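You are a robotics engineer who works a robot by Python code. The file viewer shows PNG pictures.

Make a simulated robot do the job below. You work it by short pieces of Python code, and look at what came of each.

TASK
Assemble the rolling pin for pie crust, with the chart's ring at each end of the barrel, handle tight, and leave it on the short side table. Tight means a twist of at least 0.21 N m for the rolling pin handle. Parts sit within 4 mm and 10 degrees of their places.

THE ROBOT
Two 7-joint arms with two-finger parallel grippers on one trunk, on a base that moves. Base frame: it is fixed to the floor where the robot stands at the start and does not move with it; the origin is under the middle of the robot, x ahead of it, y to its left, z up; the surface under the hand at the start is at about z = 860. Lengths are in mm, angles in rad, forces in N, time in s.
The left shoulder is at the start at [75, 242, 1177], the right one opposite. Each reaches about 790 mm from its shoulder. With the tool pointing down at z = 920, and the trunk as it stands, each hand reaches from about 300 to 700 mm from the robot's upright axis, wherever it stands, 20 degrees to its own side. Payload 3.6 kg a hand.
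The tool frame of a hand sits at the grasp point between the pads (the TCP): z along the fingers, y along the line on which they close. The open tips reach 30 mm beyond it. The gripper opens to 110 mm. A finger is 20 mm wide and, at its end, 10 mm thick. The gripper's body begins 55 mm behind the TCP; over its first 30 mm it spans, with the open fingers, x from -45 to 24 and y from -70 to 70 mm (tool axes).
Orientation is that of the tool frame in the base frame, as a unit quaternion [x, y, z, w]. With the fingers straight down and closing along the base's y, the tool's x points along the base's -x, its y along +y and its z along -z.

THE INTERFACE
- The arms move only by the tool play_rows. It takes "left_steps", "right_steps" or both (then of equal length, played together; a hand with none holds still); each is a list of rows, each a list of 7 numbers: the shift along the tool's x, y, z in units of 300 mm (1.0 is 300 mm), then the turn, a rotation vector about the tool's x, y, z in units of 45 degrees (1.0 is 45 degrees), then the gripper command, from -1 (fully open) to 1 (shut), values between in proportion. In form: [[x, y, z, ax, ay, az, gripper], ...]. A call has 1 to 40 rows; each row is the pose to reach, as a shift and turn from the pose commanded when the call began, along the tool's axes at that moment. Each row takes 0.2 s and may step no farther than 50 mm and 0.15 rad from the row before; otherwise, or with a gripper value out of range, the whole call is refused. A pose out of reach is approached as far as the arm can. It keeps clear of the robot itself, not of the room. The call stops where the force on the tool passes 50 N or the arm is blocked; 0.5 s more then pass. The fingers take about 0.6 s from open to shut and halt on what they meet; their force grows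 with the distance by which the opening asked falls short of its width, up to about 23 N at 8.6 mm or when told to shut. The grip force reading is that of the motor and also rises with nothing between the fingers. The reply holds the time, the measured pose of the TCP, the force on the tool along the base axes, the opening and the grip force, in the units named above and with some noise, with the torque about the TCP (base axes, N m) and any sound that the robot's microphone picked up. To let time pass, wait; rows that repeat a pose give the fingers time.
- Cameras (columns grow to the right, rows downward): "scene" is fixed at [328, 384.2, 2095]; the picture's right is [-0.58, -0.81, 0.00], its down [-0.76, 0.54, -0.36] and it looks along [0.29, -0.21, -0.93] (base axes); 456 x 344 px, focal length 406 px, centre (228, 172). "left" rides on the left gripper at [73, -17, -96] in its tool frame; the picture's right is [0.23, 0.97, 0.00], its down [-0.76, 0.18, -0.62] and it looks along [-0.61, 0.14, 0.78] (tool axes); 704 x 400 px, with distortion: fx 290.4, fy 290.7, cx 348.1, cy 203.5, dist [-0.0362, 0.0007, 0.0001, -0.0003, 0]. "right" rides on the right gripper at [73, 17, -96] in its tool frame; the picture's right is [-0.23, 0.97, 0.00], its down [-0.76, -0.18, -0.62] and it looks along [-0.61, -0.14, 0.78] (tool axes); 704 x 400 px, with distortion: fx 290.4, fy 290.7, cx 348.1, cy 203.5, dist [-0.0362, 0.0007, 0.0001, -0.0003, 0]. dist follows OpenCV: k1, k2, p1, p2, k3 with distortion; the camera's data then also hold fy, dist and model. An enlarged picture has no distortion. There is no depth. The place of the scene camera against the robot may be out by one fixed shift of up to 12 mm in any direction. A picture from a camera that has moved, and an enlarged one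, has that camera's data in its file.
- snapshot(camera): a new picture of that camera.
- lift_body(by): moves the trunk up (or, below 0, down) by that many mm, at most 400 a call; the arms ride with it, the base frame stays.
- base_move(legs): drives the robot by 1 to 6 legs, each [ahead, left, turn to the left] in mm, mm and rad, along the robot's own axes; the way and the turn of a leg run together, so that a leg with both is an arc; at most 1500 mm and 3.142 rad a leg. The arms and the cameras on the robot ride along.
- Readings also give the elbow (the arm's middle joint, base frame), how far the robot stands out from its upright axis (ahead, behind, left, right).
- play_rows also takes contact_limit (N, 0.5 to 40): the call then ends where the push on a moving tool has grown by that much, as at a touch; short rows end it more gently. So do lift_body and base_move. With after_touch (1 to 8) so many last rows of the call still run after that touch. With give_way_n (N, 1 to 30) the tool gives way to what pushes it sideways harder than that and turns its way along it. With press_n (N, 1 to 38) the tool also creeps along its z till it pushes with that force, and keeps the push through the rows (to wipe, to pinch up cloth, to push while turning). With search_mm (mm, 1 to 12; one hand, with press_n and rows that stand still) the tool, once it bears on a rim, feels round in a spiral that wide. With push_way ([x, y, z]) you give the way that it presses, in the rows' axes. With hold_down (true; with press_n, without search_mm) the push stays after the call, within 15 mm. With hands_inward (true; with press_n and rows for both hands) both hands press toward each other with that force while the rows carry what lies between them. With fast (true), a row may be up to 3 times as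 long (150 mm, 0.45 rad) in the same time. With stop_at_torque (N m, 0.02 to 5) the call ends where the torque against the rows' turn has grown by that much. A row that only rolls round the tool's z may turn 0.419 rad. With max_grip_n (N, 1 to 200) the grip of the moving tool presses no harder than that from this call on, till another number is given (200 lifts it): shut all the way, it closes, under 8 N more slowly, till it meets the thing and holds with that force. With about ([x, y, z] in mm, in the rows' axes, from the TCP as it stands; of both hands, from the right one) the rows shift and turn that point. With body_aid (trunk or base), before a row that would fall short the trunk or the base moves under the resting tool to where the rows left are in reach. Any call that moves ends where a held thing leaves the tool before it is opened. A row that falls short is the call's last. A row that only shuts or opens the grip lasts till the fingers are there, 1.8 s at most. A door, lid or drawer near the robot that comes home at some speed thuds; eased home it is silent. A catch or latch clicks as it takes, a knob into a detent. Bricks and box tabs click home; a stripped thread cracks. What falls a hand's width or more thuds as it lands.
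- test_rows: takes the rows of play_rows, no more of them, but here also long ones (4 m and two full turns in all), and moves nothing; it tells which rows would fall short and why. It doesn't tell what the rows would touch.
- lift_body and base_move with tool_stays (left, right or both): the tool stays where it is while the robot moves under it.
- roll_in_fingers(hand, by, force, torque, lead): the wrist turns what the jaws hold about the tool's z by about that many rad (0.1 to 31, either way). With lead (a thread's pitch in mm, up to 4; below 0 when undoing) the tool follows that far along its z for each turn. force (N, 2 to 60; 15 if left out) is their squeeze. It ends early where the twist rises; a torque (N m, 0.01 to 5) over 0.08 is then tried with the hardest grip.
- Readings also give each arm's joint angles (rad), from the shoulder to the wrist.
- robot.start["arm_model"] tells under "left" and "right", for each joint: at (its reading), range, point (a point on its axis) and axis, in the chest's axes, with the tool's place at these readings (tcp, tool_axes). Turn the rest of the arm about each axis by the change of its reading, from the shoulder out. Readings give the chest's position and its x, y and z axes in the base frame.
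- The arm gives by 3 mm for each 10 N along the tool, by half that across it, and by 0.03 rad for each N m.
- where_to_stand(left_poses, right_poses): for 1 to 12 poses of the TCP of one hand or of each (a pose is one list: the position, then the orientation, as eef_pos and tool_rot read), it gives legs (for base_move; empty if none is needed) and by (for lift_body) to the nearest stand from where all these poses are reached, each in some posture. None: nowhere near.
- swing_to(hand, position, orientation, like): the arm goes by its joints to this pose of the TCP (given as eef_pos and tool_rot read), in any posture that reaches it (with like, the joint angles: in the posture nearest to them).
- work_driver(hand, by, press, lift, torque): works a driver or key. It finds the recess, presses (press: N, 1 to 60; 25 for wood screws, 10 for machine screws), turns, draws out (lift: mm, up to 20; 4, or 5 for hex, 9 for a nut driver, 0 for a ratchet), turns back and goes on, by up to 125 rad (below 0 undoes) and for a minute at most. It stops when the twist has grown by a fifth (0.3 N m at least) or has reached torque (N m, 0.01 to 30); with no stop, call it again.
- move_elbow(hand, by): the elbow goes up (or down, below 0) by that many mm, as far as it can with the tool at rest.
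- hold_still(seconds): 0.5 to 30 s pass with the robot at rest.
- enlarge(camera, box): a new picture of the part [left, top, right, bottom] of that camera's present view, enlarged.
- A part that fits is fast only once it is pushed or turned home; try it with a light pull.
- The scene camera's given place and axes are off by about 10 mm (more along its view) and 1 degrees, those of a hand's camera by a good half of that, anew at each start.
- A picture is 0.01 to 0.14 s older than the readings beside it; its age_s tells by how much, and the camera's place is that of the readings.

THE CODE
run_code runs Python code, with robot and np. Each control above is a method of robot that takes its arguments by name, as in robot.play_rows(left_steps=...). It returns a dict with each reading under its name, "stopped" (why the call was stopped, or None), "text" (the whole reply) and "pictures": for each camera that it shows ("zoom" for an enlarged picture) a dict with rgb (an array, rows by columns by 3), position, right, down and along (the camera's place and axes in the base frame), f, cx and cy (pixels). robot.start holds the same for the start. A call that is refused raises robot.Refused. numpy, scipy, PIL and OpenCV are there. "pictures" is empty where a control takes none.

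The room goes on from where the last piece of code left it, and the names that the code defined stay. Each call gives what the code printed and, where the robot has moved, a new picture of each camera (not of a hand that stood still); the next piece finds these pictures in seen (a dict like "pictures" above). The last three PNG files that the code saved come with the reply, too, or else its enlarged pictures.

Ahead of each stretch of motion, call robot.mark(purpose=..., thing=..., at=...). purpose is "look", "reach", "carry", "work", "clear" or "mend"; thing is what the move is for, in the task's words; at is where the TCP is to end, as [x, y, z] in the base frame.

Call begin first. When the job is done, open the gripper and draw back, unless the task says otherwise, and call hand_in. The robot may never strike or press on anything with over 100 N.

Request:
begin()

```text
The code runs in /workdir/runs/start0.
time_s: 0.0
left_eef_pos: [500.6, 273.5, 1100.2]
left_tool_rot: [-0.001, 1.0, 0.0, 0.0]
left_force: [0.6, -0.5, -0.5]
left_wrist_torque: [0.0, -0.02, 0.0]
left_gripper_width: 109.8
left_gripper_force: 0.0
left_joint angles: [1.916, 0.878, -1.471, 1.696, 2.539, -2.258, 1.656]
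left_elbow: [293.0, 463.0, 1219.7]
right_eef_pos: [450.3, -119.9, 1152.9]
right_tool_rot: [-0.001, 1.0, 0.0, -0.001]
right_force: [-0.3, -0.6, -0.1]
right_wrist_torque: [-0.01, 0.0, -0.03]
right_gripper_width: 109.9
right_gripper_force: 0.0
right_joint angles: [2.213, 0.541, -1.663, 1.754, -1.808, 2.032, -2.608]
right_elbow: [327.4, -380.1, 1308.5]
trunk travel left (down, up): [-293.0, 470.0]
robot x, y, heading: [2.6, 2.3, 0.007]
stands out: [554.0, 282.0, 532.0, 441.0]
chest position: [56.1, -1.0, 1180.3]
chest axes: [[0.988, 0.0, -0.1543], [0.0, 1.0, -0.0001], [0.1543, 0.0001, 0.988]]
at 0 s; pictures: scene, right, left
```

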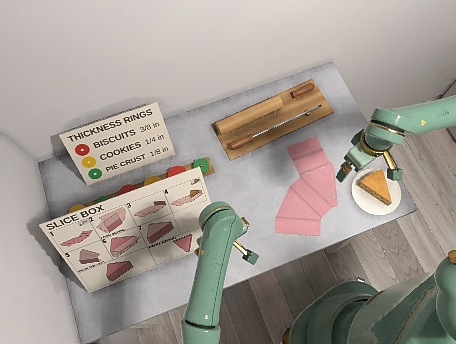

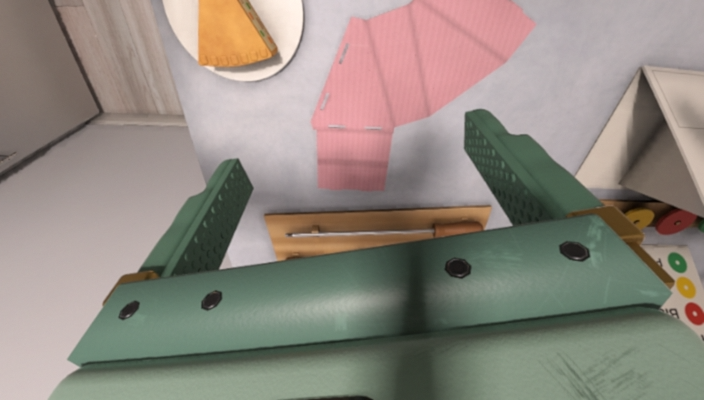

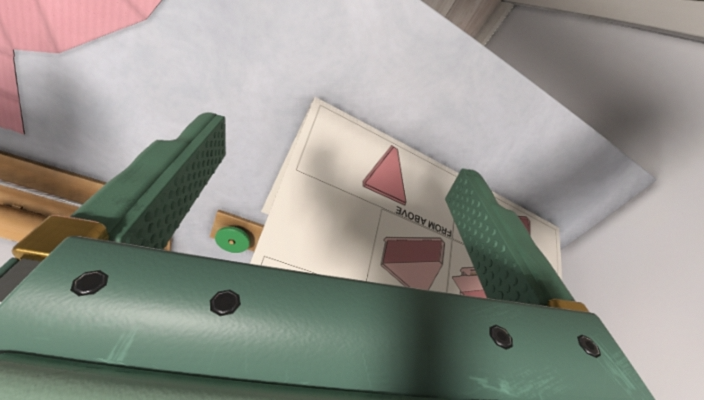

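```python
from PIL import Image
import json
print(robot.start.keys())
print({k:v for k,v in robot.start.items() if k not in ('pictures',)})
for c,p in robot.start['pictures'].items():
    print(c,{k:(v if k!='rgb' else v.shape) for k,v in p.items()})
z1=robot.enlarge(camera='scene',box=[200,65,345,175])
z2=robot.enlarge(camera='scene',box=[50,95,230,230])
print(z1['text'])
print({k:(v if k!='rgb' else v.shape) for k,v in z1['pictures']['zoom'].items()})
```

```text
dict_keys(['stopped', 'text', 'time_s', 'left_eef_pos', 'left_tool_rot', 'left_force', 'left_wrist_torque', 'left_gripper_width', 'left_gripper_force', 'left_joint angles', 'left_elbow', 'right_eef_pos', 'right_tool_rot', 'right_force', 'right_wrist_torque', 'right_gripper_width', 'right_gripper_force', 'right_joint angles', 'right_elbow', 'trunk travel left (down, up)', 'robot x, y, heading', 'stands out', 'chest position', 'chest axes', 'pictures', 'arm_model'])
{'stopped': None, 'text': 'time_s: 0.0\nleft_eef_pos: [500.6, 273.5, 1100.2]\nleft_tool_rot: [-0.001, 1.0, 0.0, 0.0]\nleft_force: [0.6, -0.5, -0.5]\nleft_wrist_torque: [0.0, -0.02, 0.0]\nleft_gripper_width: 109.8\nleft_gripper_force: 0.0\nleft_joint angles: [1.916, 0.878, -1.471, 1.696, 2.539, -2.258, 1.656]\nleft_elbow: [293.0, 463.0, 1219.7]\nright_eef_pos: [450.3, -119.9, 1152.9]\nright_tool_rot: [-0.001, 1.0, 0.0, -0.001]\nright_force: [-0.3, -0.6, -0.1]\nright_wrist_torque: [-0.01, 0.0, -0.03]\nright_gripper_width: 109.9\nright_gripper_force: 0.0\nright_joint angles: [2.213, 0.541, -1.663, 1.754, -1.808, 2.032, -2.608]\nright_elbow: [327.4, -380.1, 1308.5]\ntrunk travel left (down, up): [-293.0, 470.0]\nrobot x, y, heading: [2.6, 2.3, 0.007]\nstands out: [554.0, 282.0, 532.0, 441.0]\nchest position: [56.1, -1.0, 1180.3]\nchest axes: [[0.988, 0.0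, -0.1543], [0.0, 1.0, -0.0001], [0.1543, 0.0001, 0.988]]', 'time_s': 0.0, 'left_eef_pos': [500.6, 273.5, 1100.2], 'left_tool_rot': [-0.001, 1.0, 0.0, 0.0], 'left_force': [0.6, -0.5, -0.5], 'left_wrist_torque': [0.0, -0.02, 0.0], 'left_gripper_width': 109.8, 'left_gripper_force': 0.0, 'left_joint angles': [1.916, 0.878, -1.471, 1.696, 2.539, -2.258, 1.656], 'left_elbow': [293.0, 463.0, 1219.7], 'right_eef_pos': [450.3, -119.9, 1152.9], 'right_tool_rot': [-0.001, 1.0, 0.0, -0.001], 'right_force': [-0.3, -0.6, -0.1], 'right_wrist_torque': [-0.01, 0.0, -0.03], 'right_gripper_width': 109.9, 'right_gripper_force': 0.0, 'right_joint angles': [2.213, 0.541, -1.663, 1.754, -1.808, 2.032, -2.608], 'right_elbow': [327.4, -380.1, 1308.5], 'trunk travel left (down, up)': [-293.0, 470.0], 'robot x, y, heading': [2.6, 2.3, 0.007], 'stands out': [554.0, 282.0, 532.0, 441.0], 'chest position': [56.1, -1.0, 1180.3], 'chest axes': [[0.988, 0.0, -0.1543], [0.0, 1.0, -0.0001], [0.1543, 0.0001, 0.988]], 'arm_model': {'left': {'at': [1.9169, 0.87755, -1.47184, 1.69663, 2.54015, -2.25811, 1.65719], 'range': [[-1.15192, 2.96706], [-0.40143, 2.56563], [-2.56563, 2.56563], [0.03491, 2.51327], [-2.86234, 2.86234], [-2.86234, 2.86234], [-3.00197, 3.00197]], 'point': [[19.3, 173.6, 0.2], [19.3, 241.6, 0.2], [75.5, 313.6, 20.5], [226.8, 463.1, 78.3], [302.5, 415.9, 115.6], [421.1, 273.5, 178.8], [429.6, 273.5, 124.5]], 'axis': [[0.0, -1.0, -0.0001], [-0.3398, -0.0001, 0.9405], [-0.6011, -0.7691, -0.2172], [0.4096, -0.0631, -0.9101], [-0.6054, 0.7275, -0.3229], [-0.9296, 0.0741, 0.3609], [-0.1544, 0.0, 0.988]], 'slides': [False, False, False, False, False, False, False], 'tcp': [450.4, 273.5, -8.9], 'tool_axes': [[-0.988, -0.0007, -0.1544], [-0.0007, 1.0, -0.0001], [0.1544, 0.0, -0.988]]}, 'right': {'at':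 [2.21343, 0.5407, -1.66295, 1.75406, -1.80886, 2.03139, -2.60805], 'range': [[-1.15192, 2.96706], [-0.40143, 2.56563], [-2.56563, 2.56563], [0.03491, 2.51327], [-2.86234, 2.86234], [-2.86234, 2.86234], [-3.00197, 3.00197]], 'point': [[19.3, -173.8, 0.2], [19.3, -241.8, 0.2], [83.5, -290.0, 48.3], [246.9, -377.5, 167.4], [299.7, -301.7, 196.0], [364.8, -119.0, 222.6], [373.3, -119.0, 168.3]], 'axis': [[0.0, -1.0, -0.0001], [0.5998, 0.0001, -0.8001], [0.686, -0.5148, 0.5142], [-0.5593, 0.0789, 0.8252], [0.3326, 0.9332, 0.1363], [-0.3584, 0.7457, -0.5617], [0.1537, 0.0004, -0.9881]], 'slides': [False, False, False, False, False, False, False], 'tcp': [394.0, -118.9, 34.9], 'tool_axes': [[-0.9881, 0.0, -0.1537], [-0.0001, 1.0, 0.0004], [0.1537, 0.0004, -0.9881]]}}}
scene {'position': array([ 328. ,  384.2, 2095. ]), 'right': array([-0.5806, -0.8142,  0.    ]), 'down': array([-0.7605,  0.5423, -0.3572]), 'along': array([ 0.2909, -0.2074, -0.934 ]), 'f': 406.0, 'cx': 228.0, 'cy': 172.0, 'age_s': 0.116, 'rgb': (344, 456, 3)}
right {'position': array([ 378.9, -103.4, 1249.9]), 'right': array([2.279e-01, 9.737e-01, 5.000e-04]), 'down': array([ 0.7627, -0.1788,  0.6215]), 'along': array([ 0.6052, -0.1413, -0.7835]), 'f': 290.4, 'cx': 348.1, 'cy': 203.5, 'fy': 290.7, 'dist': array([-0.0362,  0.0007,  0.0001, -0.0003,  0.    ]), 'model': 'radial', 'age_s': 0.133, 'rgb': (400, 704, 3)}
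left {'position': array([ 427.6,  257.5, 1195.9]), 'right': array([-2.273e-01,  9.738e-01,  1.000e-04]), 'down': array([0.7624, 0.1778, 0.6222]), 'along': array([ 0.606 ,  0.1416, -0.7829]), 'f': 290.4, 'cx': 348.1, 'cy': 203.5, 'fy': 290.7, 'dist': array([-0.0362,  0.0007,  0.0001, -0.0003,  0.    ]), 'model': 'radial', 'age_s': 0.127, 'rgb': (400, 704, 3)}
3.13 times; it has an f, cx and cy of its own
{'position': array([ 328. ,  384.2, 2095. ]), 'right': array([-0.5806, -0.8142,  0.    ]), 'down': array([-0.7605,  0.5423, -0.3572]), 'along': array([ 0.2909, -0.2074, -0.934 ]), 'f': 1269.7, 'cx': 88.8, 'cy': 334.6, 'age_s': 0.116, 'rgb': (344, 456, 3)}
at 0 s; pictures: 002_zoom.png, 003_zoom.png
```

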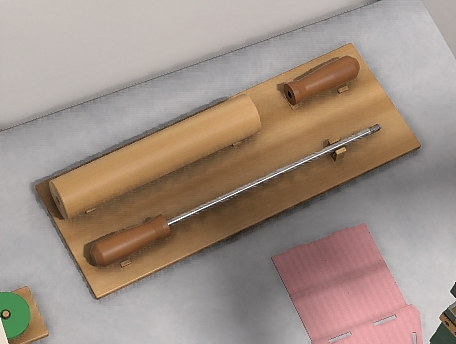

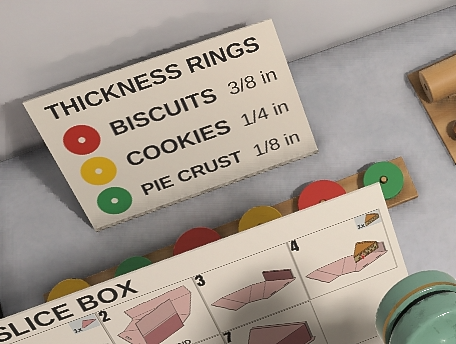

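```python
Z={}
def enl(cam,box,name=None):
    z=robot.enlarge(camera=cam,box=box)
    p=z['pictures']['zoom']
    if name: Z[name]=p
    return p
p=enl('scene',[205,110,280,166],'a')
p=enl('scene',[270,72,345,128],'b')
p=enl('scene',[160,140,235,196],'c')
for k in 'abc': print({kk:v for kk,v in Z[k].items() if kk in('f','cx','cy')})
```

```text
{'f': 2468.5, 'cx': 139.8, 'cy': 378.7}
{'f': 2468.5, 'cx': -255.4, 'cy': 609.8}
{'f': 2468.5, 'cx': 413.4, 'cy': 196.3}
at 0 s; pictures: 004_zoom.png, 005_zoom.png, 006_zoom.png
```

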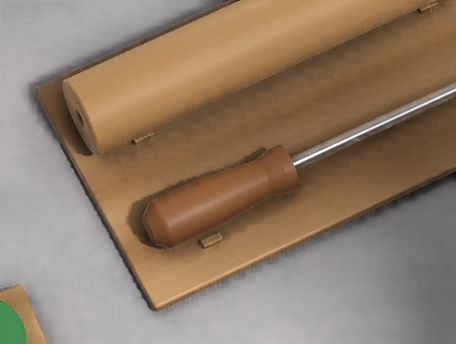

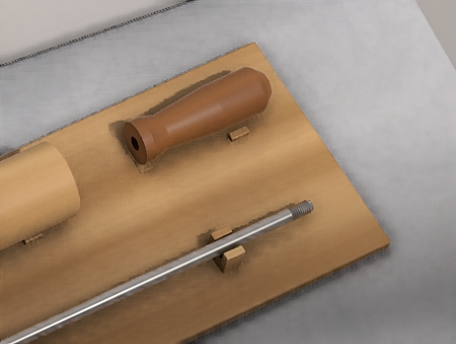

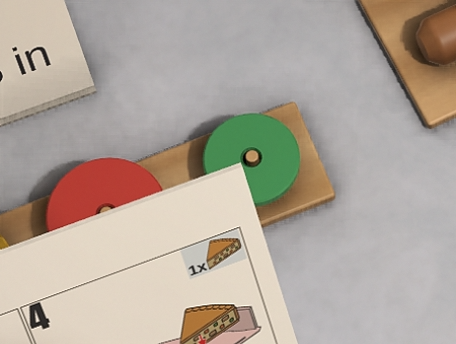

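```python
import cv2
from scipy.spatial.transform import Rotation as R
np.set_printoptions(precision=3,suppress=True)
def ray(p,u,v):
    if 'dist' in p and p['dist'] is not None:
        K=np.array([[p['f'],0,p['cx']],[0,p.get('fy',p['f']),p['cy']],[0,0,1]])
        x,y=cv2.undistortPoints(np.array([[[u,v]]],float),K,np.array(p['dist']))[0,0]
    else:
        x=(u-p['cx'])/p['f'];y=(v-p['cy'])/p.get('fy',p['f'])
    d=np.array(p['along'])+x*np.array(p['right'])+y*np.array(p['down'])
    return np.array(p['position'],float),d/np.linalg.norm(d)
def atz(p,u,v,z):
    o,d=ray(p,u,v); return o+d*(z-o[2])/d[2]
def proj(p,X):
    X=np.array(X,float)-p['position']
    x=X@p['right'];y=X@p['down'];z=X@p['along']
    x/=z;y/=z
    if 'dist' in p and p['dist'] is not None:
        k1,k2,p1,p2,k3=p['dist'];r2=x*x+y*y;c=1+k1*r2+k2*r2*r2
        x,y=x*c+2*p1*x*y+p2*(r2+2*x*x),y*c+p1*(r2+2*y*y)+2*p2*x*y
    return np.array([p['cx']+p['f']*x,p['cy']+p.get('fy',p['f'])*y])
def tri(*obs):
    A=np.zeros((3,3));b=np.zeros(3);rs=[]
    for p,u,v in obs:
        o,d=ray(p,u,v);M=np.eye(3)-np.outer(d,d);A+=M;b+=M@o;rs.append((o,M))
    X=np.linalg.solve(A,b)
    return X,[round(float(np.linalg.norm(M@(X-o))),1) for o,M in rs]
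S0=robot.start['pictures']['scene'];R0=robot.start['pictures']['right'];L0=robot.start['pictures']['left']
for n,(u,v) in dict(tabFR=(331,61),tabNR=(415,209),tabFL=(38,163),tabNL=(80,340)).items(): print(n,atz(S0,u,v,860))
print('tray',atz(Z['a'],36,88,868),atz(Z['a'],155,305,868),atz(Z['b'],255,42,868),atz(Z['b'],389,243,868))
print('barrel ends',atz(Z['a'],80,116,895),atz(Z['b'],62,180,895))
print('fixed handle',atz(Z['a'],150,226,888),atz(Z['a'],292,162,888),'tip',atz(Z['b'],312,205,888))
print('loose',atz(Z['b'],135,143,885),atz(Z['b'],268,88,885))
print('green1',atz(Z['c'],252,157,885),atz(L0,232,240,885))
print('ring edge',atz(Z['c'],203,160,880),atz(Z['c'],300,158,880))
p=enl('right',[250,180,500,290],'r1')
p=enl('left',[190,190,290,270],'l1')
p=enl('right',[560,40,704,340],'r2')
```

```text
tabFR [ 847.086 -446.016  860.   ]
tabNR [ 269.447 -296.823  860.   ]
tabFL [1100.764  599.717  860.   ]
tabNL [542.46  742.439 860.   ]
tray [884.969  58.132 868.   ] [739.993  80.413 868.   ] [ 826.068 -336.709  868.   ] [ 679.473 -312.964  868.   ]
barrel ends [844.836  55.551 895.   ] [ 807.914 -175.344  895.   ]
fixed handle [772.129  60.829 888.   ] [758.391 -23.919 888.   ] tip [ 717.027 -282.401  888.   ]
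loose [ 806.844 -228.47   885.   ] [ 791.075 -313.009  885.   ]
green1 [772.433 172.002 885.   ] [777.953 157.03  885.   ]
ring edge [787.929 193.231 880.   ] [759.023 150.728 880.   ]
at 0 s; pictures: 007_zoom.png, 008_zoom.png, 009_zoom.png
```

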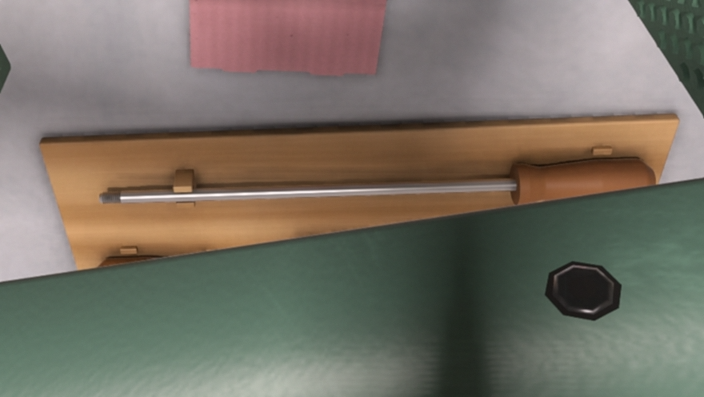

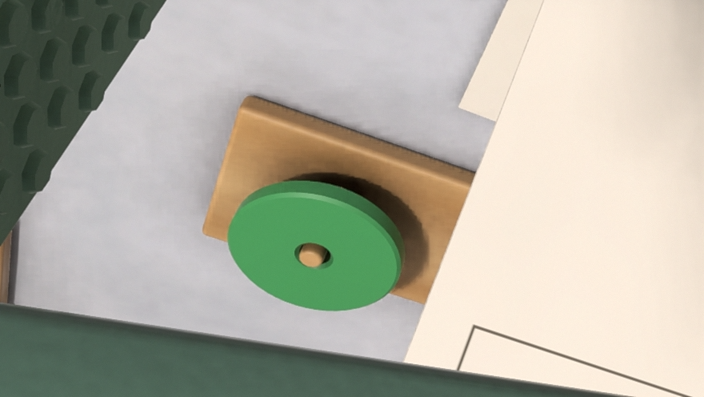

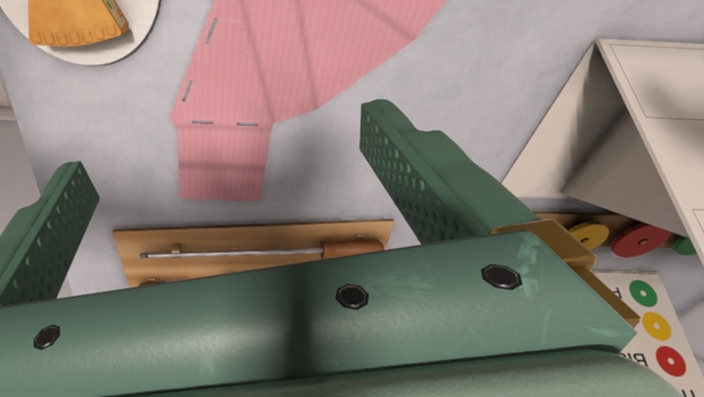

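```python
p=enl('left',[420,0,704,260],'l2')
p=enl('right',[0,0,260,200],'r3')
p=enl('scene',[228,172,456,344],'s3')
```

```text
at 0 s; pictures: 010_zoom.png, 011_zoom.png, 012_zoom.png
```

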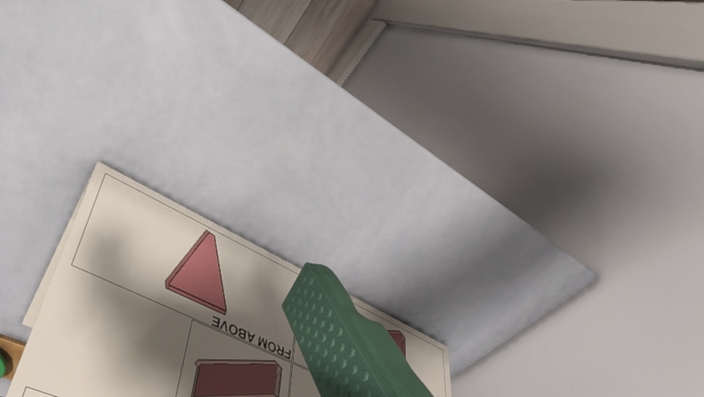

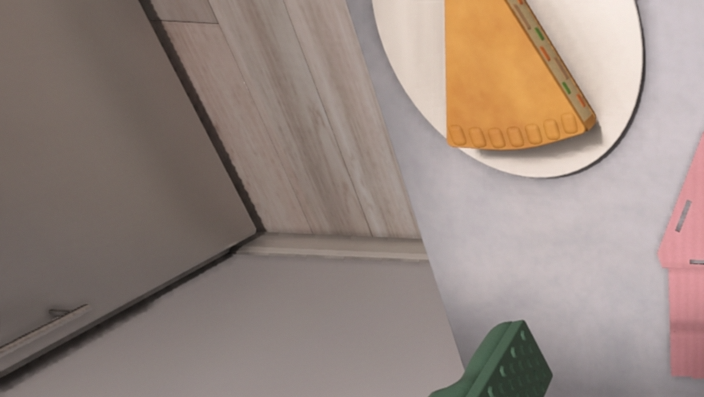

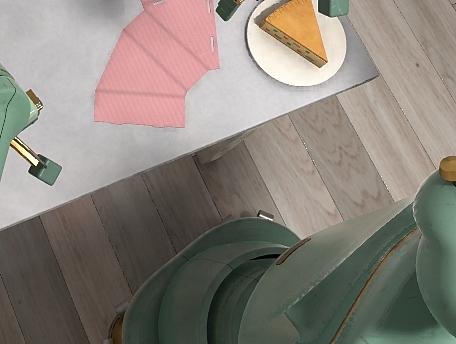

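```python
p=enl('scene',[20,150,220,301],'s4')
p=enl('scene',[60,170,135,226],'s5')
p=enl('right',[574,170,704,290],'r4')
```

```text
at 0 s; pictures: 013_zoom.png, 014_zoom.png, 015_zoom.png
```

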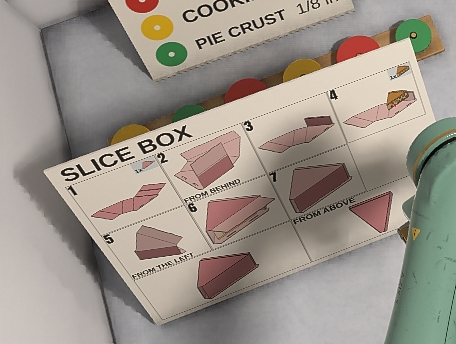

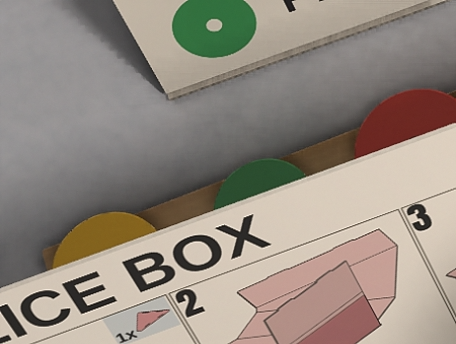

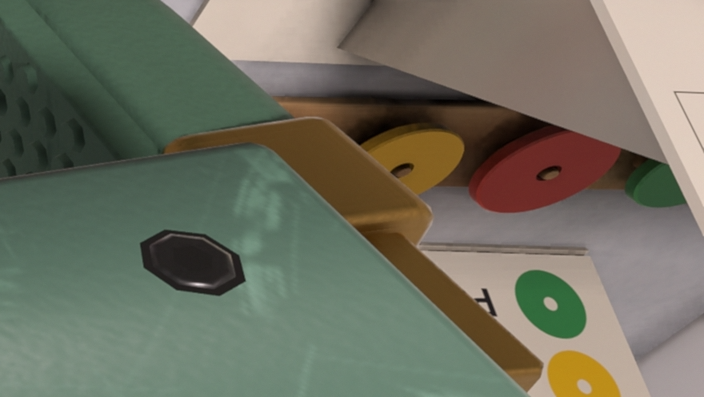

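```python
BR,e=tri((L0,317,97),(R0,644,66));print('card BR',BR,e)
print(atz(L0,317,97,862),atz(R0,644,66,862))
BL,e=tri((Z['l2'],449,345),(Z['s4'],158,323));print('card BL',BL,e, atz(Z['l2'],449,345,862),atz(Z['s4'],158,323,862))
print('table NL',atz(Z['l2'],598,277,860))
# common points
print('tray NL',tri((Z['a'],155,305),(Z['r1'],679,118)), atz(Z['r1'],679,118,868))
print('tray NR',tri((Z['b'],389,243),(Z['r1'],40,143)), atz(Z['r1'],40,143,868))
print('tip',tri((Z['b'],312,205),(Z['r1'],101,198)))
print('handle face',tri((Z['a'],293,161),(Z['r1'],517,185)))
print('peg1',tri((Z['c'],252,157),(Z['l1'],311,258)))
print('rack FR',tri((Z['c'],294,101),(Z['l1'],204,233)),'NR',tri((Z['c'],334,195),(Z['l1'],243,108)))
print('pink corner',tri((R0,536,25),(Z['s3'],95,122)),atz(R0,536,25,861),atz(Z['s3'],95,122,861))
print('pink corner2',tri((R0,385,190),(L0,23,134)),atz(R0,385,190,861),atz(L0,23,134,861),atz(S0,287,147,861))
for z in (1000,1030,1060,1090):
    a=atz(Z['c'],242,163,z);b=atz(Z['s4'],44,168,z);print(z,a,b,np.linalg.norm(a-b),proj(L0,a),proj(R0,a))
print(np.linalg.norm(atz(L0,317,97,862)-atz(Z['l2'],449,345,862)))
# side edge plane in right camera
o,d1=ray(R0,644,66);o,d2=ray(Z['r4'],700,238);n=np.cross(d1,d2)
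os,ds=ray(Z['c'],242,163);t=(o-os)@n/(ds@n);print('top right via R',os+t*ds)
print('rings',[atz(Z['s5'],266,205,885),atz(Z['s5'],110,262,885),atz(Z['c'],106,213,885)])
print('chart bottom',atz(Z['s5'],167,97,862),atz(S0,175,155,862))
for z in (950,980,1010): print(z,atz(S0,59,135,z),atz(S0,157,102,z))
```

```text
card BR [543.979 247.94  862.893] [1.3, 1.3]
[542.952 248.034 862.   ] [545.734 249.021 862.   ]
card BL [646.346 655.095 866.06 ] [5.5, 5.5] [654.61  658.765 862.   ] [642.212 657.977 862.   ]
table NL [543.52  741.899 860.   ]
tray NL (array([748.218,  74.038, 851.693]), [3.3, 3.3]) [736.468  65.376 868.   ]
tray NR (array([ 688.99 , -334.849,  836.445]), [3.4, 3.4]) [ 666.498 -320.842  868.   ]
tip (array([ 727.186, -302.283,  858.585]), [3.2, 3.2])
handle face (array([766.192, -32.349, 870.698]), [2.1, 2.1])
peg1 (array([765.536, 168.067, 900.965]), [6.8, 6.8])
rack FR (array([786.35 , 128.432, 879.94 ]), [6.4, 6.4]) NR (array([729.353, 142.598, 881.306]), [5.9, 5.9])
pink corner (array([467.718, 105.821, 854.663]), [3.2, 3.2]) [469.494 102.202 861.   ] [463.824 107.857 861.   ]
pink corner2 (array([ 662.932, -107.741,  868.018]), [2.1, 2.1]) [ 665.545 -107.789  861.   ] [ 670.569 -116.973  861.   ] [ 670.806 -101.702  861.   ]
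1000 [ 730.411  197.79  1000.   ] [ 846.569  652.785 1000.   ] 469.58808881248257 [236.721 289.843] [632.817 248.545]
1030 [ 719.386  202.897 1030.   ] [ 832.361  645.426 1030.   ] 456.7226617217297 [233.182 308.91 ] [658.488 260.002]
1060 [ 708.361  208.004 1060.   ] [ 818.154  638.068 1060.   ] 443.85723463097673 [228.941 331.984] [688.383 273.448]
1090 [ 697.336  213.111 1090.   ] [ 803.947  630.709 1090.   ] 430.9918075402239 [223.78  360.425] [723.425 289.368]
425.637526536322
top right via R [ 693.369  214.949 1100.796]
rings [array([843.503, 489.566, 885.   ]), array([862.986, 568.484, 885.   ]), array([790.666, 251.961, 885.   ])]
chart bottom [935.694 504.979 862.   ] [862.681 218.082 862.   ]
950 [1092.502  488.475  950.   ] [1015.139  176.157  950.   ]
980 [1072.471  485.742  980.   ] [997.135 181.607 980.   ]
1010 [1052.441  483.01  1010.   ] [ 979.132  187.058 1010.   ]
at 0 s; pictures: none, as the robot has not moved
```

```python
p=enl('scene',[140,190,344,344],'s6')
p=enl('scene',[320,90,456,193],'s7')
p=enl('scene',[280,211,456,344],'s8')
th=np.radians(-14)
A_=np.array([np.cos(th),np.sin(th),0]);L_=np.array([-np.sin(th),np.cos(th),0]);U_=np.array([0,0,1.])
def T(a,l,z): return a*A_+l*L_+z*U_
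def toT(X): X=np.array(X,float);return np.array([X@A_,X@L_,X[2]])
def frame(z,y):
    z=np.array(z,float);z/=np.linalg.norm(z);y=np.array(y,float);y=y-z*(y@z);y/=np.linalg.norm(y)
    return R.from_matrix(np.c_[np.cross(y,z),y,z])
def pose(P,Rr): return [float(x) for x in list(P)+list(Rr.as_quat())]
g2=np.array([843,489,905.]);g1=np.array([772,168,905.])
for nm,P in (('g2',g2),('g1',g1),('barrel',[826,-62,900]),('loose',[799,-272,900])):
    for h in('left','right'):
        r=robot.where_to_stand(**{h+'_poses':[pose(P,frame(-U_,A_))]})
        print(nm,h,r['text'] if r else None)
print('leg',toT(atz(Z['s3'],200,162,0)), 'base front',[toT(atz(Z['s3'],235,219,z)) for z in (150,250,350)])
print('fridge',toT(atz(Z['r3'],264,231,0)),toT(atz(Z['r3'],150,0,0)))
print('left wall',toT(atz(Z['l2'],330,75,0)),toT(atz(Z['l2'],372,18,0)))
```

```text
g2 left legs: [[300.0, 300.0, 0.0]]
by: 0.0
g2 right legs: [[300.0, 375.0, 0.0], [0.0, 0.0, 0.524]]
by: 0.0
g1 left legs: [[75.0, 0.0, 0.0], [0.0, 0.0, -0.524]]
by: -100.0
g1 right legs: [[225.0, 150.0, 0.0], [0.0, 0.0, 0.262]]
by: 0.0
barrel left legs: [[150.0, 0.0, 0.0], [0.0, 0.0, -1.047]]
by: 0.0
barrel right legs: [[225.0, 75.0, 0.0], [0.0, 0.0, 0.262]]
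by: 0.0
loose left legs: [[300.0, -600.0, 0.0]]
by: 0.0
loose right legs: [[225.0, 75.0, 0.0], [0.0, 0.0, 0.262]]
by: 0.0
leg [ 368.69  -155.923    0.   ] base front [array([ 210.206, -129.011,  150.   ]), array([210.983, -99.132, 250.   ]), array([211.759, -69.253, 350.   ])]
fridge [  874.791 -1105.164     0.   ] [  434.89  -1087.433     0.   ]
left wall [293.036 855.528   0.   ] [157.291 860.606   0.   ]
at 0 s; pictures: scene, 016_zoom.png, 017_zoom.png, 018_zoom.png
```

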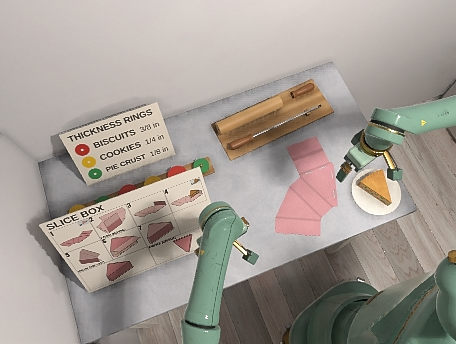

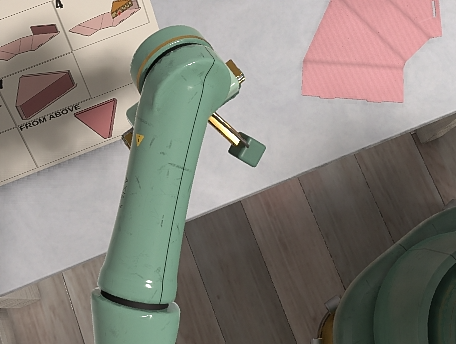

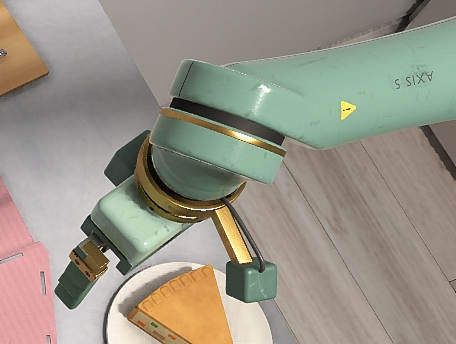

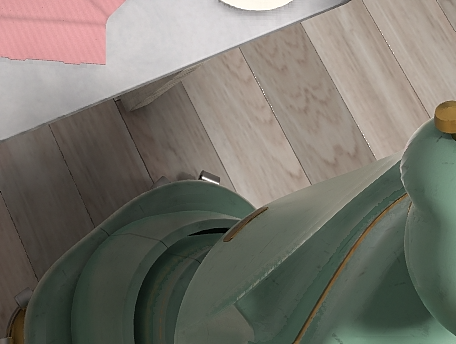

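```python
AM=robot.start['arm_model']
ST=dict(robot.start)
def chest(st=None):
    st=st or ST
    return np.array(st['chest position']),np.array(st['chest axes']).T
def fk(h,q,ch=None):
    m=AM[h];Rm=np.eye(3);t=np.zeros(3);pts=[];axs=[];fr=[]
    for i in range(7):
        p=np.array(m['point'][i]);a=np.array(m['axis'][i]);a=a/np.linalg.norm(a)
        pts.append(Rm@p+t);axs.append(Rm@a)
        Ri=cv2.Rodrigues(a*(q[i]-m['at'][i]))[0]
        t=Rm@(p-Ri@p)+t;Rm=Rm@Ri
    P=Rm@np.array(m['tcp'])+t;Ro=Rm@np.array(m['tool_axes']).T
    c,C=ch if ch is not None else chest()
    return C@P+c,C@Ro,np.array(pts)@C.T+c,np.array(axs)@C.T
for h in('left','right'):
    P,Ro,pts,axs=fk(h,ST[h+'_joint angles']);print(h,P,'\n',Ro,'\n',pts,'\n',axs)
    print(np.linalg.norm(pts[3]-pts[1]),np.linalg.norm(pts[5]-pts[3]))
r=robot.test_rows(left_steps=[[0,0,-0.3,0,0,1,-1],[-0.5,0,-0.3,0,0,2,-1]]);print(r)
print('left leg',toT(atz(Z['s6'],38,300,0)))
# gripper outline check
Pr=np.array(ST['right_eef_pos']);Rr=R.from_quat(ST['right_tool_rot']).as_matrix()
for X in ([-45,0,-85],[-75,0,-85],[-75,0,-120],[-90,0,-100],[0,70,-55],[0,55,30],[73,17,-96],[0,0,-190],[0,0,-125]): print(X,proj(Z['s7'],Pr+Rr@X))
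```

```text
left [ 499.959  272.827 1101.879] 
 [[-1.    -0.001  0.001]
 [-0.001  1.    -0.   ]
 [-0.001 -0.    -1.   ]] 
 [[  75.199  172.6   1177.502]
 [  75.199  240.6   1177.495]
 [ 133.836  312.629 1188.814]
 [ 292.196  462.209 1222.428]
 [ 372.795  415.109 1247.618]
 [ 499.871  272.87  1291.847]
 [ 499.92   272.857 1236.887]] 
 [[-0.    -1.     0.   ]
 [-0.19  -0.     0.982]
 [-0.627 -0.769 -0.121]
 [ 0.264 -0.064 -0.962]
 [-0.649  0.727 -0.226]
 [-0.863  0.073  0.5  ]
 [-0.001  0.     1.   ]]
313.39629461755413 289.47788047291533
right [ 450.557 -119.998 1153.848] 
 [[-1.     0.001 -0.002]
 [ 0.001  1.     0.   ]
 [ 0.002  0.    -1.   ]] 
 [[  75.199 -174.8   1177.537]
 [  75.199 -242.8   1177.544]
 [ 146.054 -291.019 1215.128]
 [ 325.888 -378.568 1307.504]
 [ 382.502 -302.787 1327.59 ]
 [ 450.994 -120.11  1343.801]
 [ 450.92  -120.106 1288.841]] 
 [[-0.    -1.     0.   ]
 [ 0.469  0.    -0.883]
 [ 0.757 -0.515  0.402]
 [-0.425  0.079  0.902]
 [ 0.35   0.933  0.083]
 [-0.441  0.746 -0.499]
 [-0.002  0.    -1.   ]]
313.3166034534451 289.4302450551736
{'stopped': None, 'text': 'left hand would fall short: row 2 (row 2: the arm is stretched; short by 8.0 mm and 0.035 rad; no clear posture reaches the last pose from here; it does with the base 100.0 mm ahead and 0.0 to the left; it does with the tool turned by [0.367, -0.367, 0.0] rad about the base axes; with body_aid the robot looks for a place from which the rows are in reach)', 'left hand would fall short': 'row 2 (row 2: the arm is stretched; short by 8.0 mm and 0.035 rad; no clear posture reaches the last pose from here; it does with the base 100.0 mm ahead and 0.0 to the left; it does with the tool turned by [0.367, -0.367, 0.0] rad about the base axes; with body_aid the robot looks for a place from which the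 rows are in reach)', 'pictures': {}}
left leg [363.655 766.649   0.   ]
[-45, 0, -85] [139.644 139.564]
[-75, 0, -85] [110.984 108.726]
[-75, 0, -120] [125.555  84.617]
[-90, 0, -100] [102.735  83.211]
[0, 70, -55] [ 95.912 257.519]
[0, 55, 30] [ 80.063 288.037]
[73, 17, -96] [245.547 274.392]
[0, 0, -190] [240.327 116.173]
[0, 0, -125] [203.782 161.766]
at 0 s; pictures: scene
```

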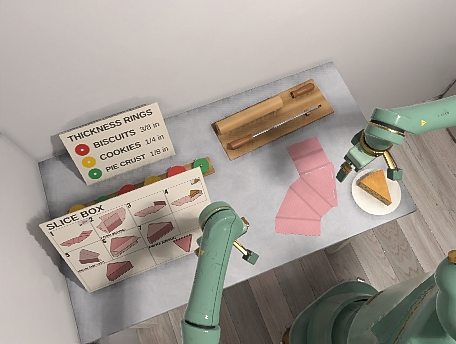

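```python
import time
t0=time.time()
res=[]
for a in (780,850,900):
  for l in (0,150,300,450):
    for h in ('left','right'):
        r=robot.where_to_stand(**{h+'_poses':[pose(T(a,l,900),frame(-U_,A_))]})
        if r and r.get('legs') is not None:
            lg=r['legs'];xy=np.array([2.6,2.3,0]);hd=0
            for g in lg: xy=xy+np.array([g[0],g[1],0]);hd+=g[2]
            print(a,l,h,toT(xy)[:2],round(np.degrees(hd)+14),r['by'])
        else: print(a,l,h,r and r['text'])
print(time.time()-t0)
```

```text
780 0 left [ 92.883 -51.767] -46 0.0
780 0 right [202.139 130.065] 14 0.0
780 150 left [202.139 130.065] -16 0.0
780 150 right [202.139 130.065] 29 0.0
780 300 left [202.139 130.065] -16 0.0
780 300 right [220.478 366.526] 14 0.0
780 450 left [202.139 130.065] -16 0.0
780 450 right [220.478 366.526] 29 0.0
850 0 left [ 438.208 -506.74 ] 14 0.0
850 0 right [202.139 130.065] 29 0.0
850 150 left [147.511  39.149] -46 0.0
850 150 right [202.139 130.065] 44 0.0
850 300 left [202.139 130.065] -46 0.0
850 300 right [220.478 366.526] 29 0.0
850 450 left [202.139 130.065] -46 0.0
850 450 right [220.478 366.526] 44 0.0
900 0 left [ 510.98  -488.596] 14 0.0
900 0 right [202.139 130.065] 44 0.0
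900 150 left [202.139 130.065] -46 0.0
900 150 right [220.478 366.526] 44 0.0
900 300 left [202.139 130.065] -46 0.0
900 300 right [220.478 366.526] 44 0.0
900 450 left [220.478 366.526] -46 0.0
900 450 right [238.623 293.754] 74 0.0
5.794495582580566
at 0 s; pictures: scene
```

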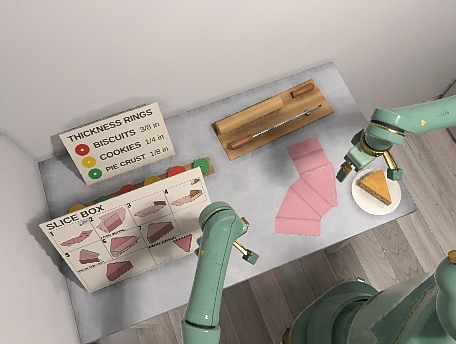

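```python
LOG=[]
def upd(r,show=True):
    for k,v in r.items():
        if k not in('pictures',): ST[k]=v
    LOG.append({k:v for k,v in r.items() if k!='pictures'})
    if show: print(r['text'])
    return r
robot.mark(purpose='reach',thing='rolling pin rod with its fixed handle',at=[765,15,900])
r=upd(robot.lift_body(by=130))
```

```text
time_s: 2.2
left_eef_pos: [500.2, 273.1, 1229.1]
left_tool_rot: [-0.001, 1.0, 0.0, -0.001]
left_force: [0.1, -0.4, -0.1]
left_wrist_torque: [-0.03, 0.01, 0.05]
left_gripper_width: 109.8
left_gripper_force: 0.1
left_joint angles: [1.979, 0.792, -1.735, 1.532, 2.503, -2.053, 1.422]
left_elbow: [267.9, 445.8, 1387.2]
right_eef_pos: [452.2, -117.4, 1281.8]
right_tool_rot: [0.0, 1.0, 0.0, -0.003]
right_force: [0.5, -0.3, -0.8]
right_wrist_torque: [-0.04, 0.01, 0.01]
right_gripper_width: 109.9
right_gripper_force: 0.1
right_joint angles: [2.176, 0.478, -1.801, 1.609, -1.719, 1.941, -2.693]
right_elbow: [293.2, -360.9, 1451.7]
trunk travel left (down, up): [-423.0, 340.0]
robot x, y, heading: [2.6, 2.3, 0.007]
stands out: [552.0, 282.0, 514.0, 430.0]
chest position: [22.7, -0.0, 1309.0]
chest axes: [[0.9981, 0.0, -0.0608], [0.0, 1.0, -0.0001], [0.0608, 0.0001, 0.9981]]
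at 2 s; pictures: scene, right, left
```

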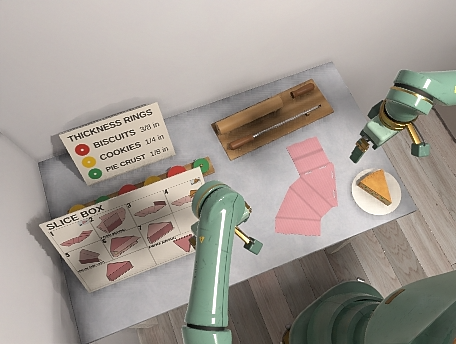

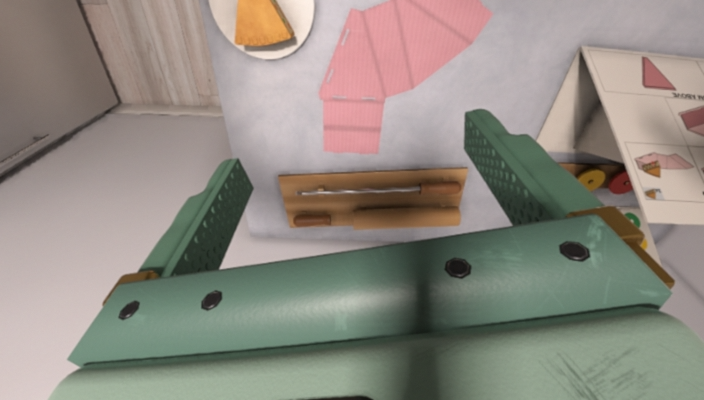

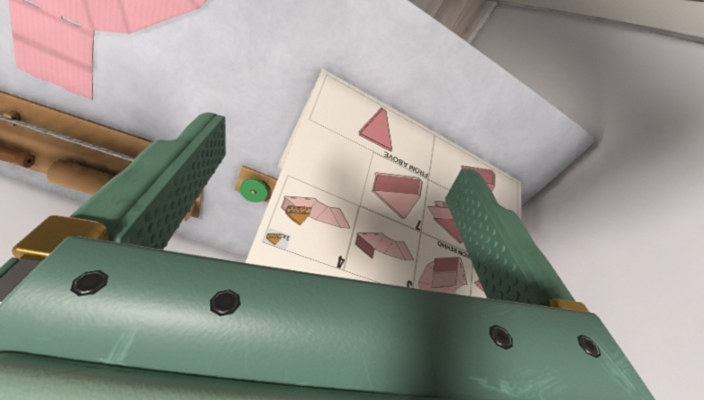

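```python
V={}
def keep(name):
    V[name]={c:dict(p) for c,p in seen.items()};V[name]['st']=dict(ST)
V['v0']={c:dict(p) for c,p in robot.start['pictures'].items()};V['v0']['st']=dict(robot.start)
keep('v1')
R1=V['v1']['right'];L1=V['v1']['left']
p=enl('right',[270,145,480,264],'r5')
p=enl('left',[196,155,314,222],'l3')
p=enl('right',[480,110,704,237],'r6')
seenst=set()
for a in (780,850):
  for l in (150,300,450,600):
    for h in ('left','right'):
        r=robot.where_to_stand(**{h+'_poses':[pose(T(a,l,900),frame(-U_,A_))]})
        if r and r.get('legs') is not None:
            lg=r['legs'];xy=np.array([2.6,2.3,0]);hd=0
            for g in lg: xy=xy+np.array([g[0],g[1],0]);hd+=g[2]
            print(a,l,h,toT(xy)[:2],round(np.degrees(hd)+14),r['by'])
        else: print(a,l,h,r and r['text'])
print('card top right',tri((R1,647,222),(Z['c'],242,163)))
```

```text
780 150 left [147.511  39.149] -46 0.0
780 150 right [256.767 220.982] 14 -100.0
780 300 left [202.139 130.065] -16 -100.0
780 300 right [220.478 366.526] 14 -100.0
780 450 left [256.767 220.982] -1 -100.0
780 450 right [220.478 366.526] 29 -100.0
780 600 left [256.767 220.982] -1 -100.0
780 600 right [202.334 439.298] 44 -100.0
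850 150 left [129.367 111.921] -46 -200.0
850 150 right [202.139 130.065] 44 -100.0
850 300 left [202.139 130.065] -46 -100.0
850 300 right [220.478 366.526] 29 -100.0
850 450 left [256.767 220.982] -16 -100.0
850 450 right [220.478 366.526] 44 -100.0
850 600 left [256.767 220.982] -16 -100.0
850 600 right [220.478 366.526] 74 -100.0
card top right (array([ 693.012,  214.496, 1114.82 ]), [5.2, 5.2])
at 2 s; pictures: scene, 057_zoom.png, 058_zoom.png, 059_zoom.png
```

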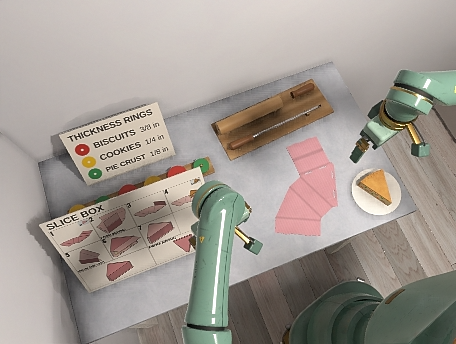

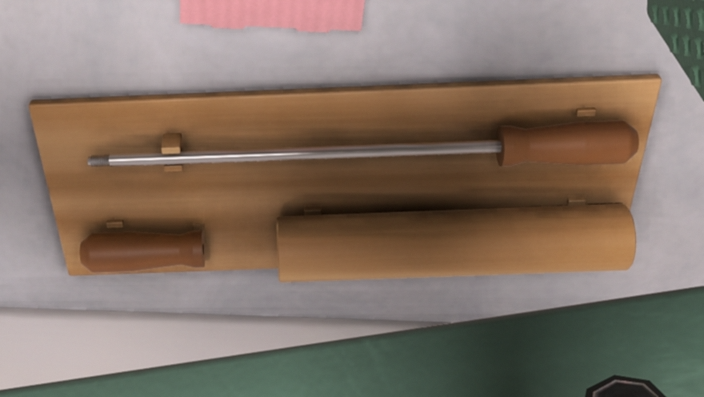

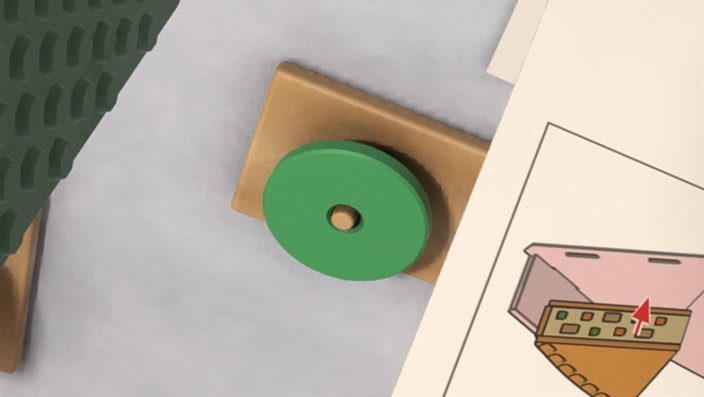

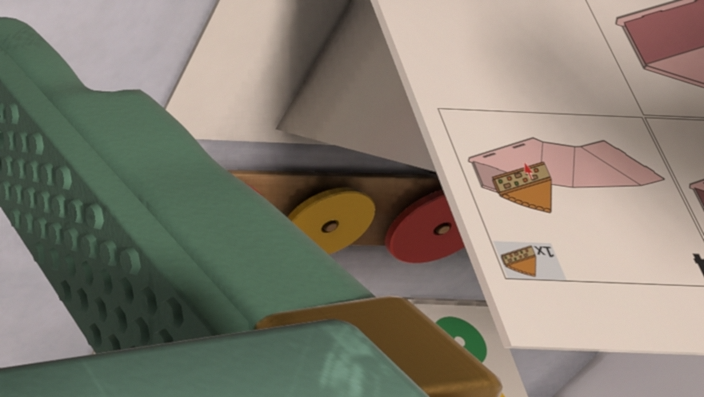

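```python
tg=T(236,150,0);x,y,hd=ST['robot x, y, heading']
d=tg[:2]-[x,y];c,s=np.cos(hd),np.sin(hd)
leg=[float(c*d[0]+s*d[1]),float(-s*d[0]+c*d[1]),0.0];print(leg)
r=upd(robot.base_move(legs=[leg]))
```

```text
[263.274690770626, 84.30994938030845, 0.0]
time_s: 6.0
left_eef_pos: [763.6, 360.1, 1231.4]
left_tool_rot: [-0.001, 1.0, 0.0, -0.001]
left_force: [0.1, -0.4, 0.0]
left_wrist_torque: [-0.04, 0.04, -0.05]
left_gripper_width: 109.8
left_gripper_force: 0.0
left_joint angles: [1.981, 0.792, -1.733, 1.532, 2.503, -2.054, 1.422]
left_elbow: [531.2, 528.4, 1388.2]
right_eef_pos: [715.1, -33.0, 1281.9]
right_tool_rot: [0.0, 1.0, 0.0, -0.002]
right_force: [0.8, 0.0, -0.1]
right_wrist_torque: [-0.01, 0.02, -0.04]
right_gripper_width: 109.9
right_gripper_force: 0.1
right_joint angles: [2.178, 0.478, -1.801, 1.609, -1.719, 1.943, -2.693]
right_elbow: [555.8, -274.8, 1454.7]
trunk travel left (down, up): [-423.0, 340.0]
robot x, y, heading: [261.8, 84.8, -0.002]
stands out: [553.0, 323.0, 514.0, 430.0]
chest position: [285.6, 85.6, 1309.6]
chest axes: [[0.9981, 0.0, -0.0611], [0.0, 1.0, -0.0001], [0.0611, 0.0001, 0.9981]]
at 6 s; pictures: scene, right, left
```

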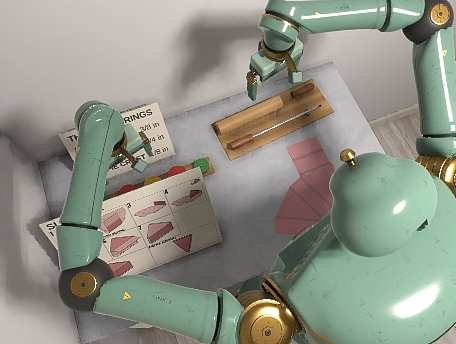

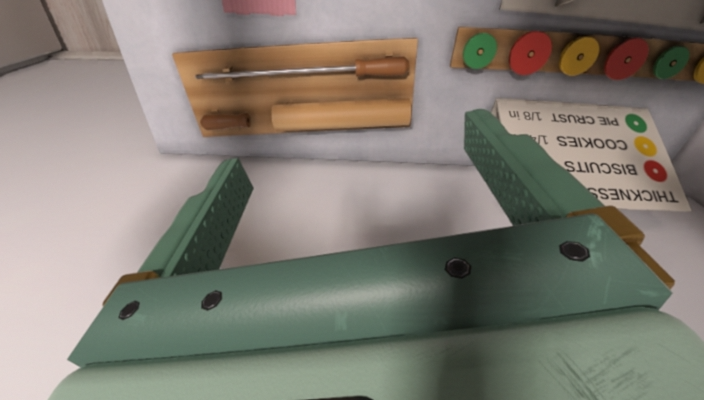

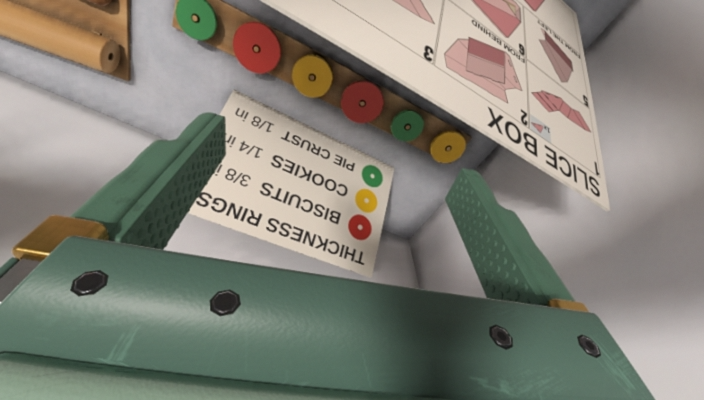

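```python
keep('v2');R2=V['v2']['right'];L2=V['v2']['left']
p=enl('right',[316,28,434,95],'r7')
p=enl('right',[160,15,430,168],'r8')
p=enl('right',[440,0,704,150],'r9')
```

```text
at 6 s; pictures: 079_zoom.png, 080_zoom.png, 081_zoom.png
```

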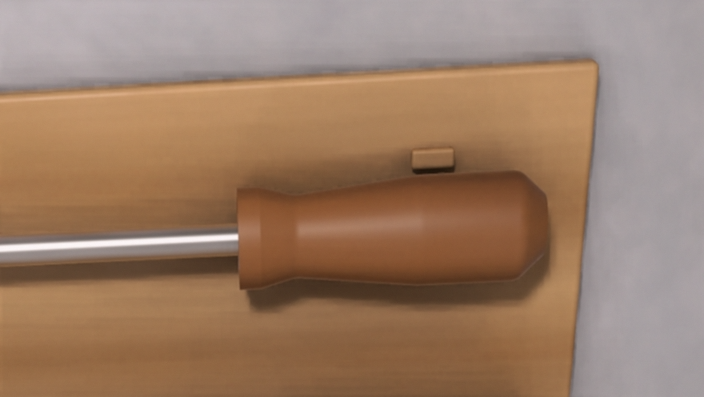

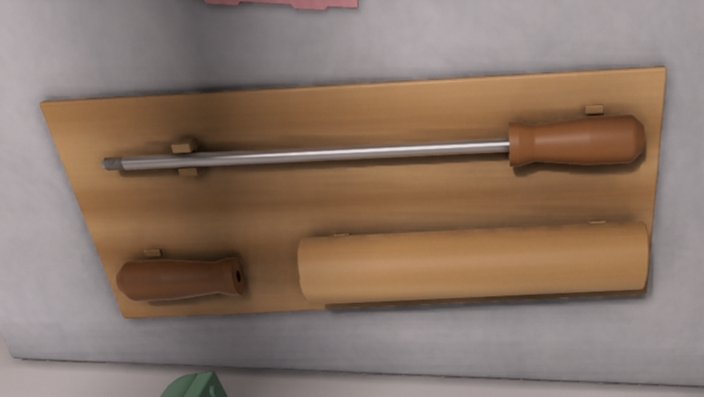

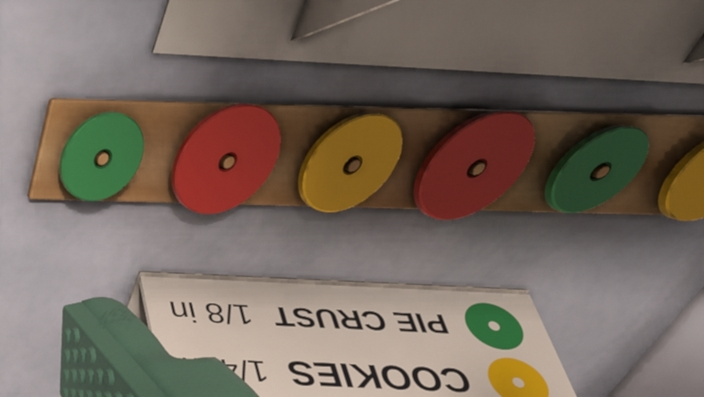

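```python
p=enl('left',[80,0,240,91],'l4')
p=enl('left',[350,95,468,162],'l5')
p=enl('left',[180,80,540,285],'l6')
```

```text
at 6 s; pictures: 082_zoom.png, 083_zoom.png, 084_zoom.png
```

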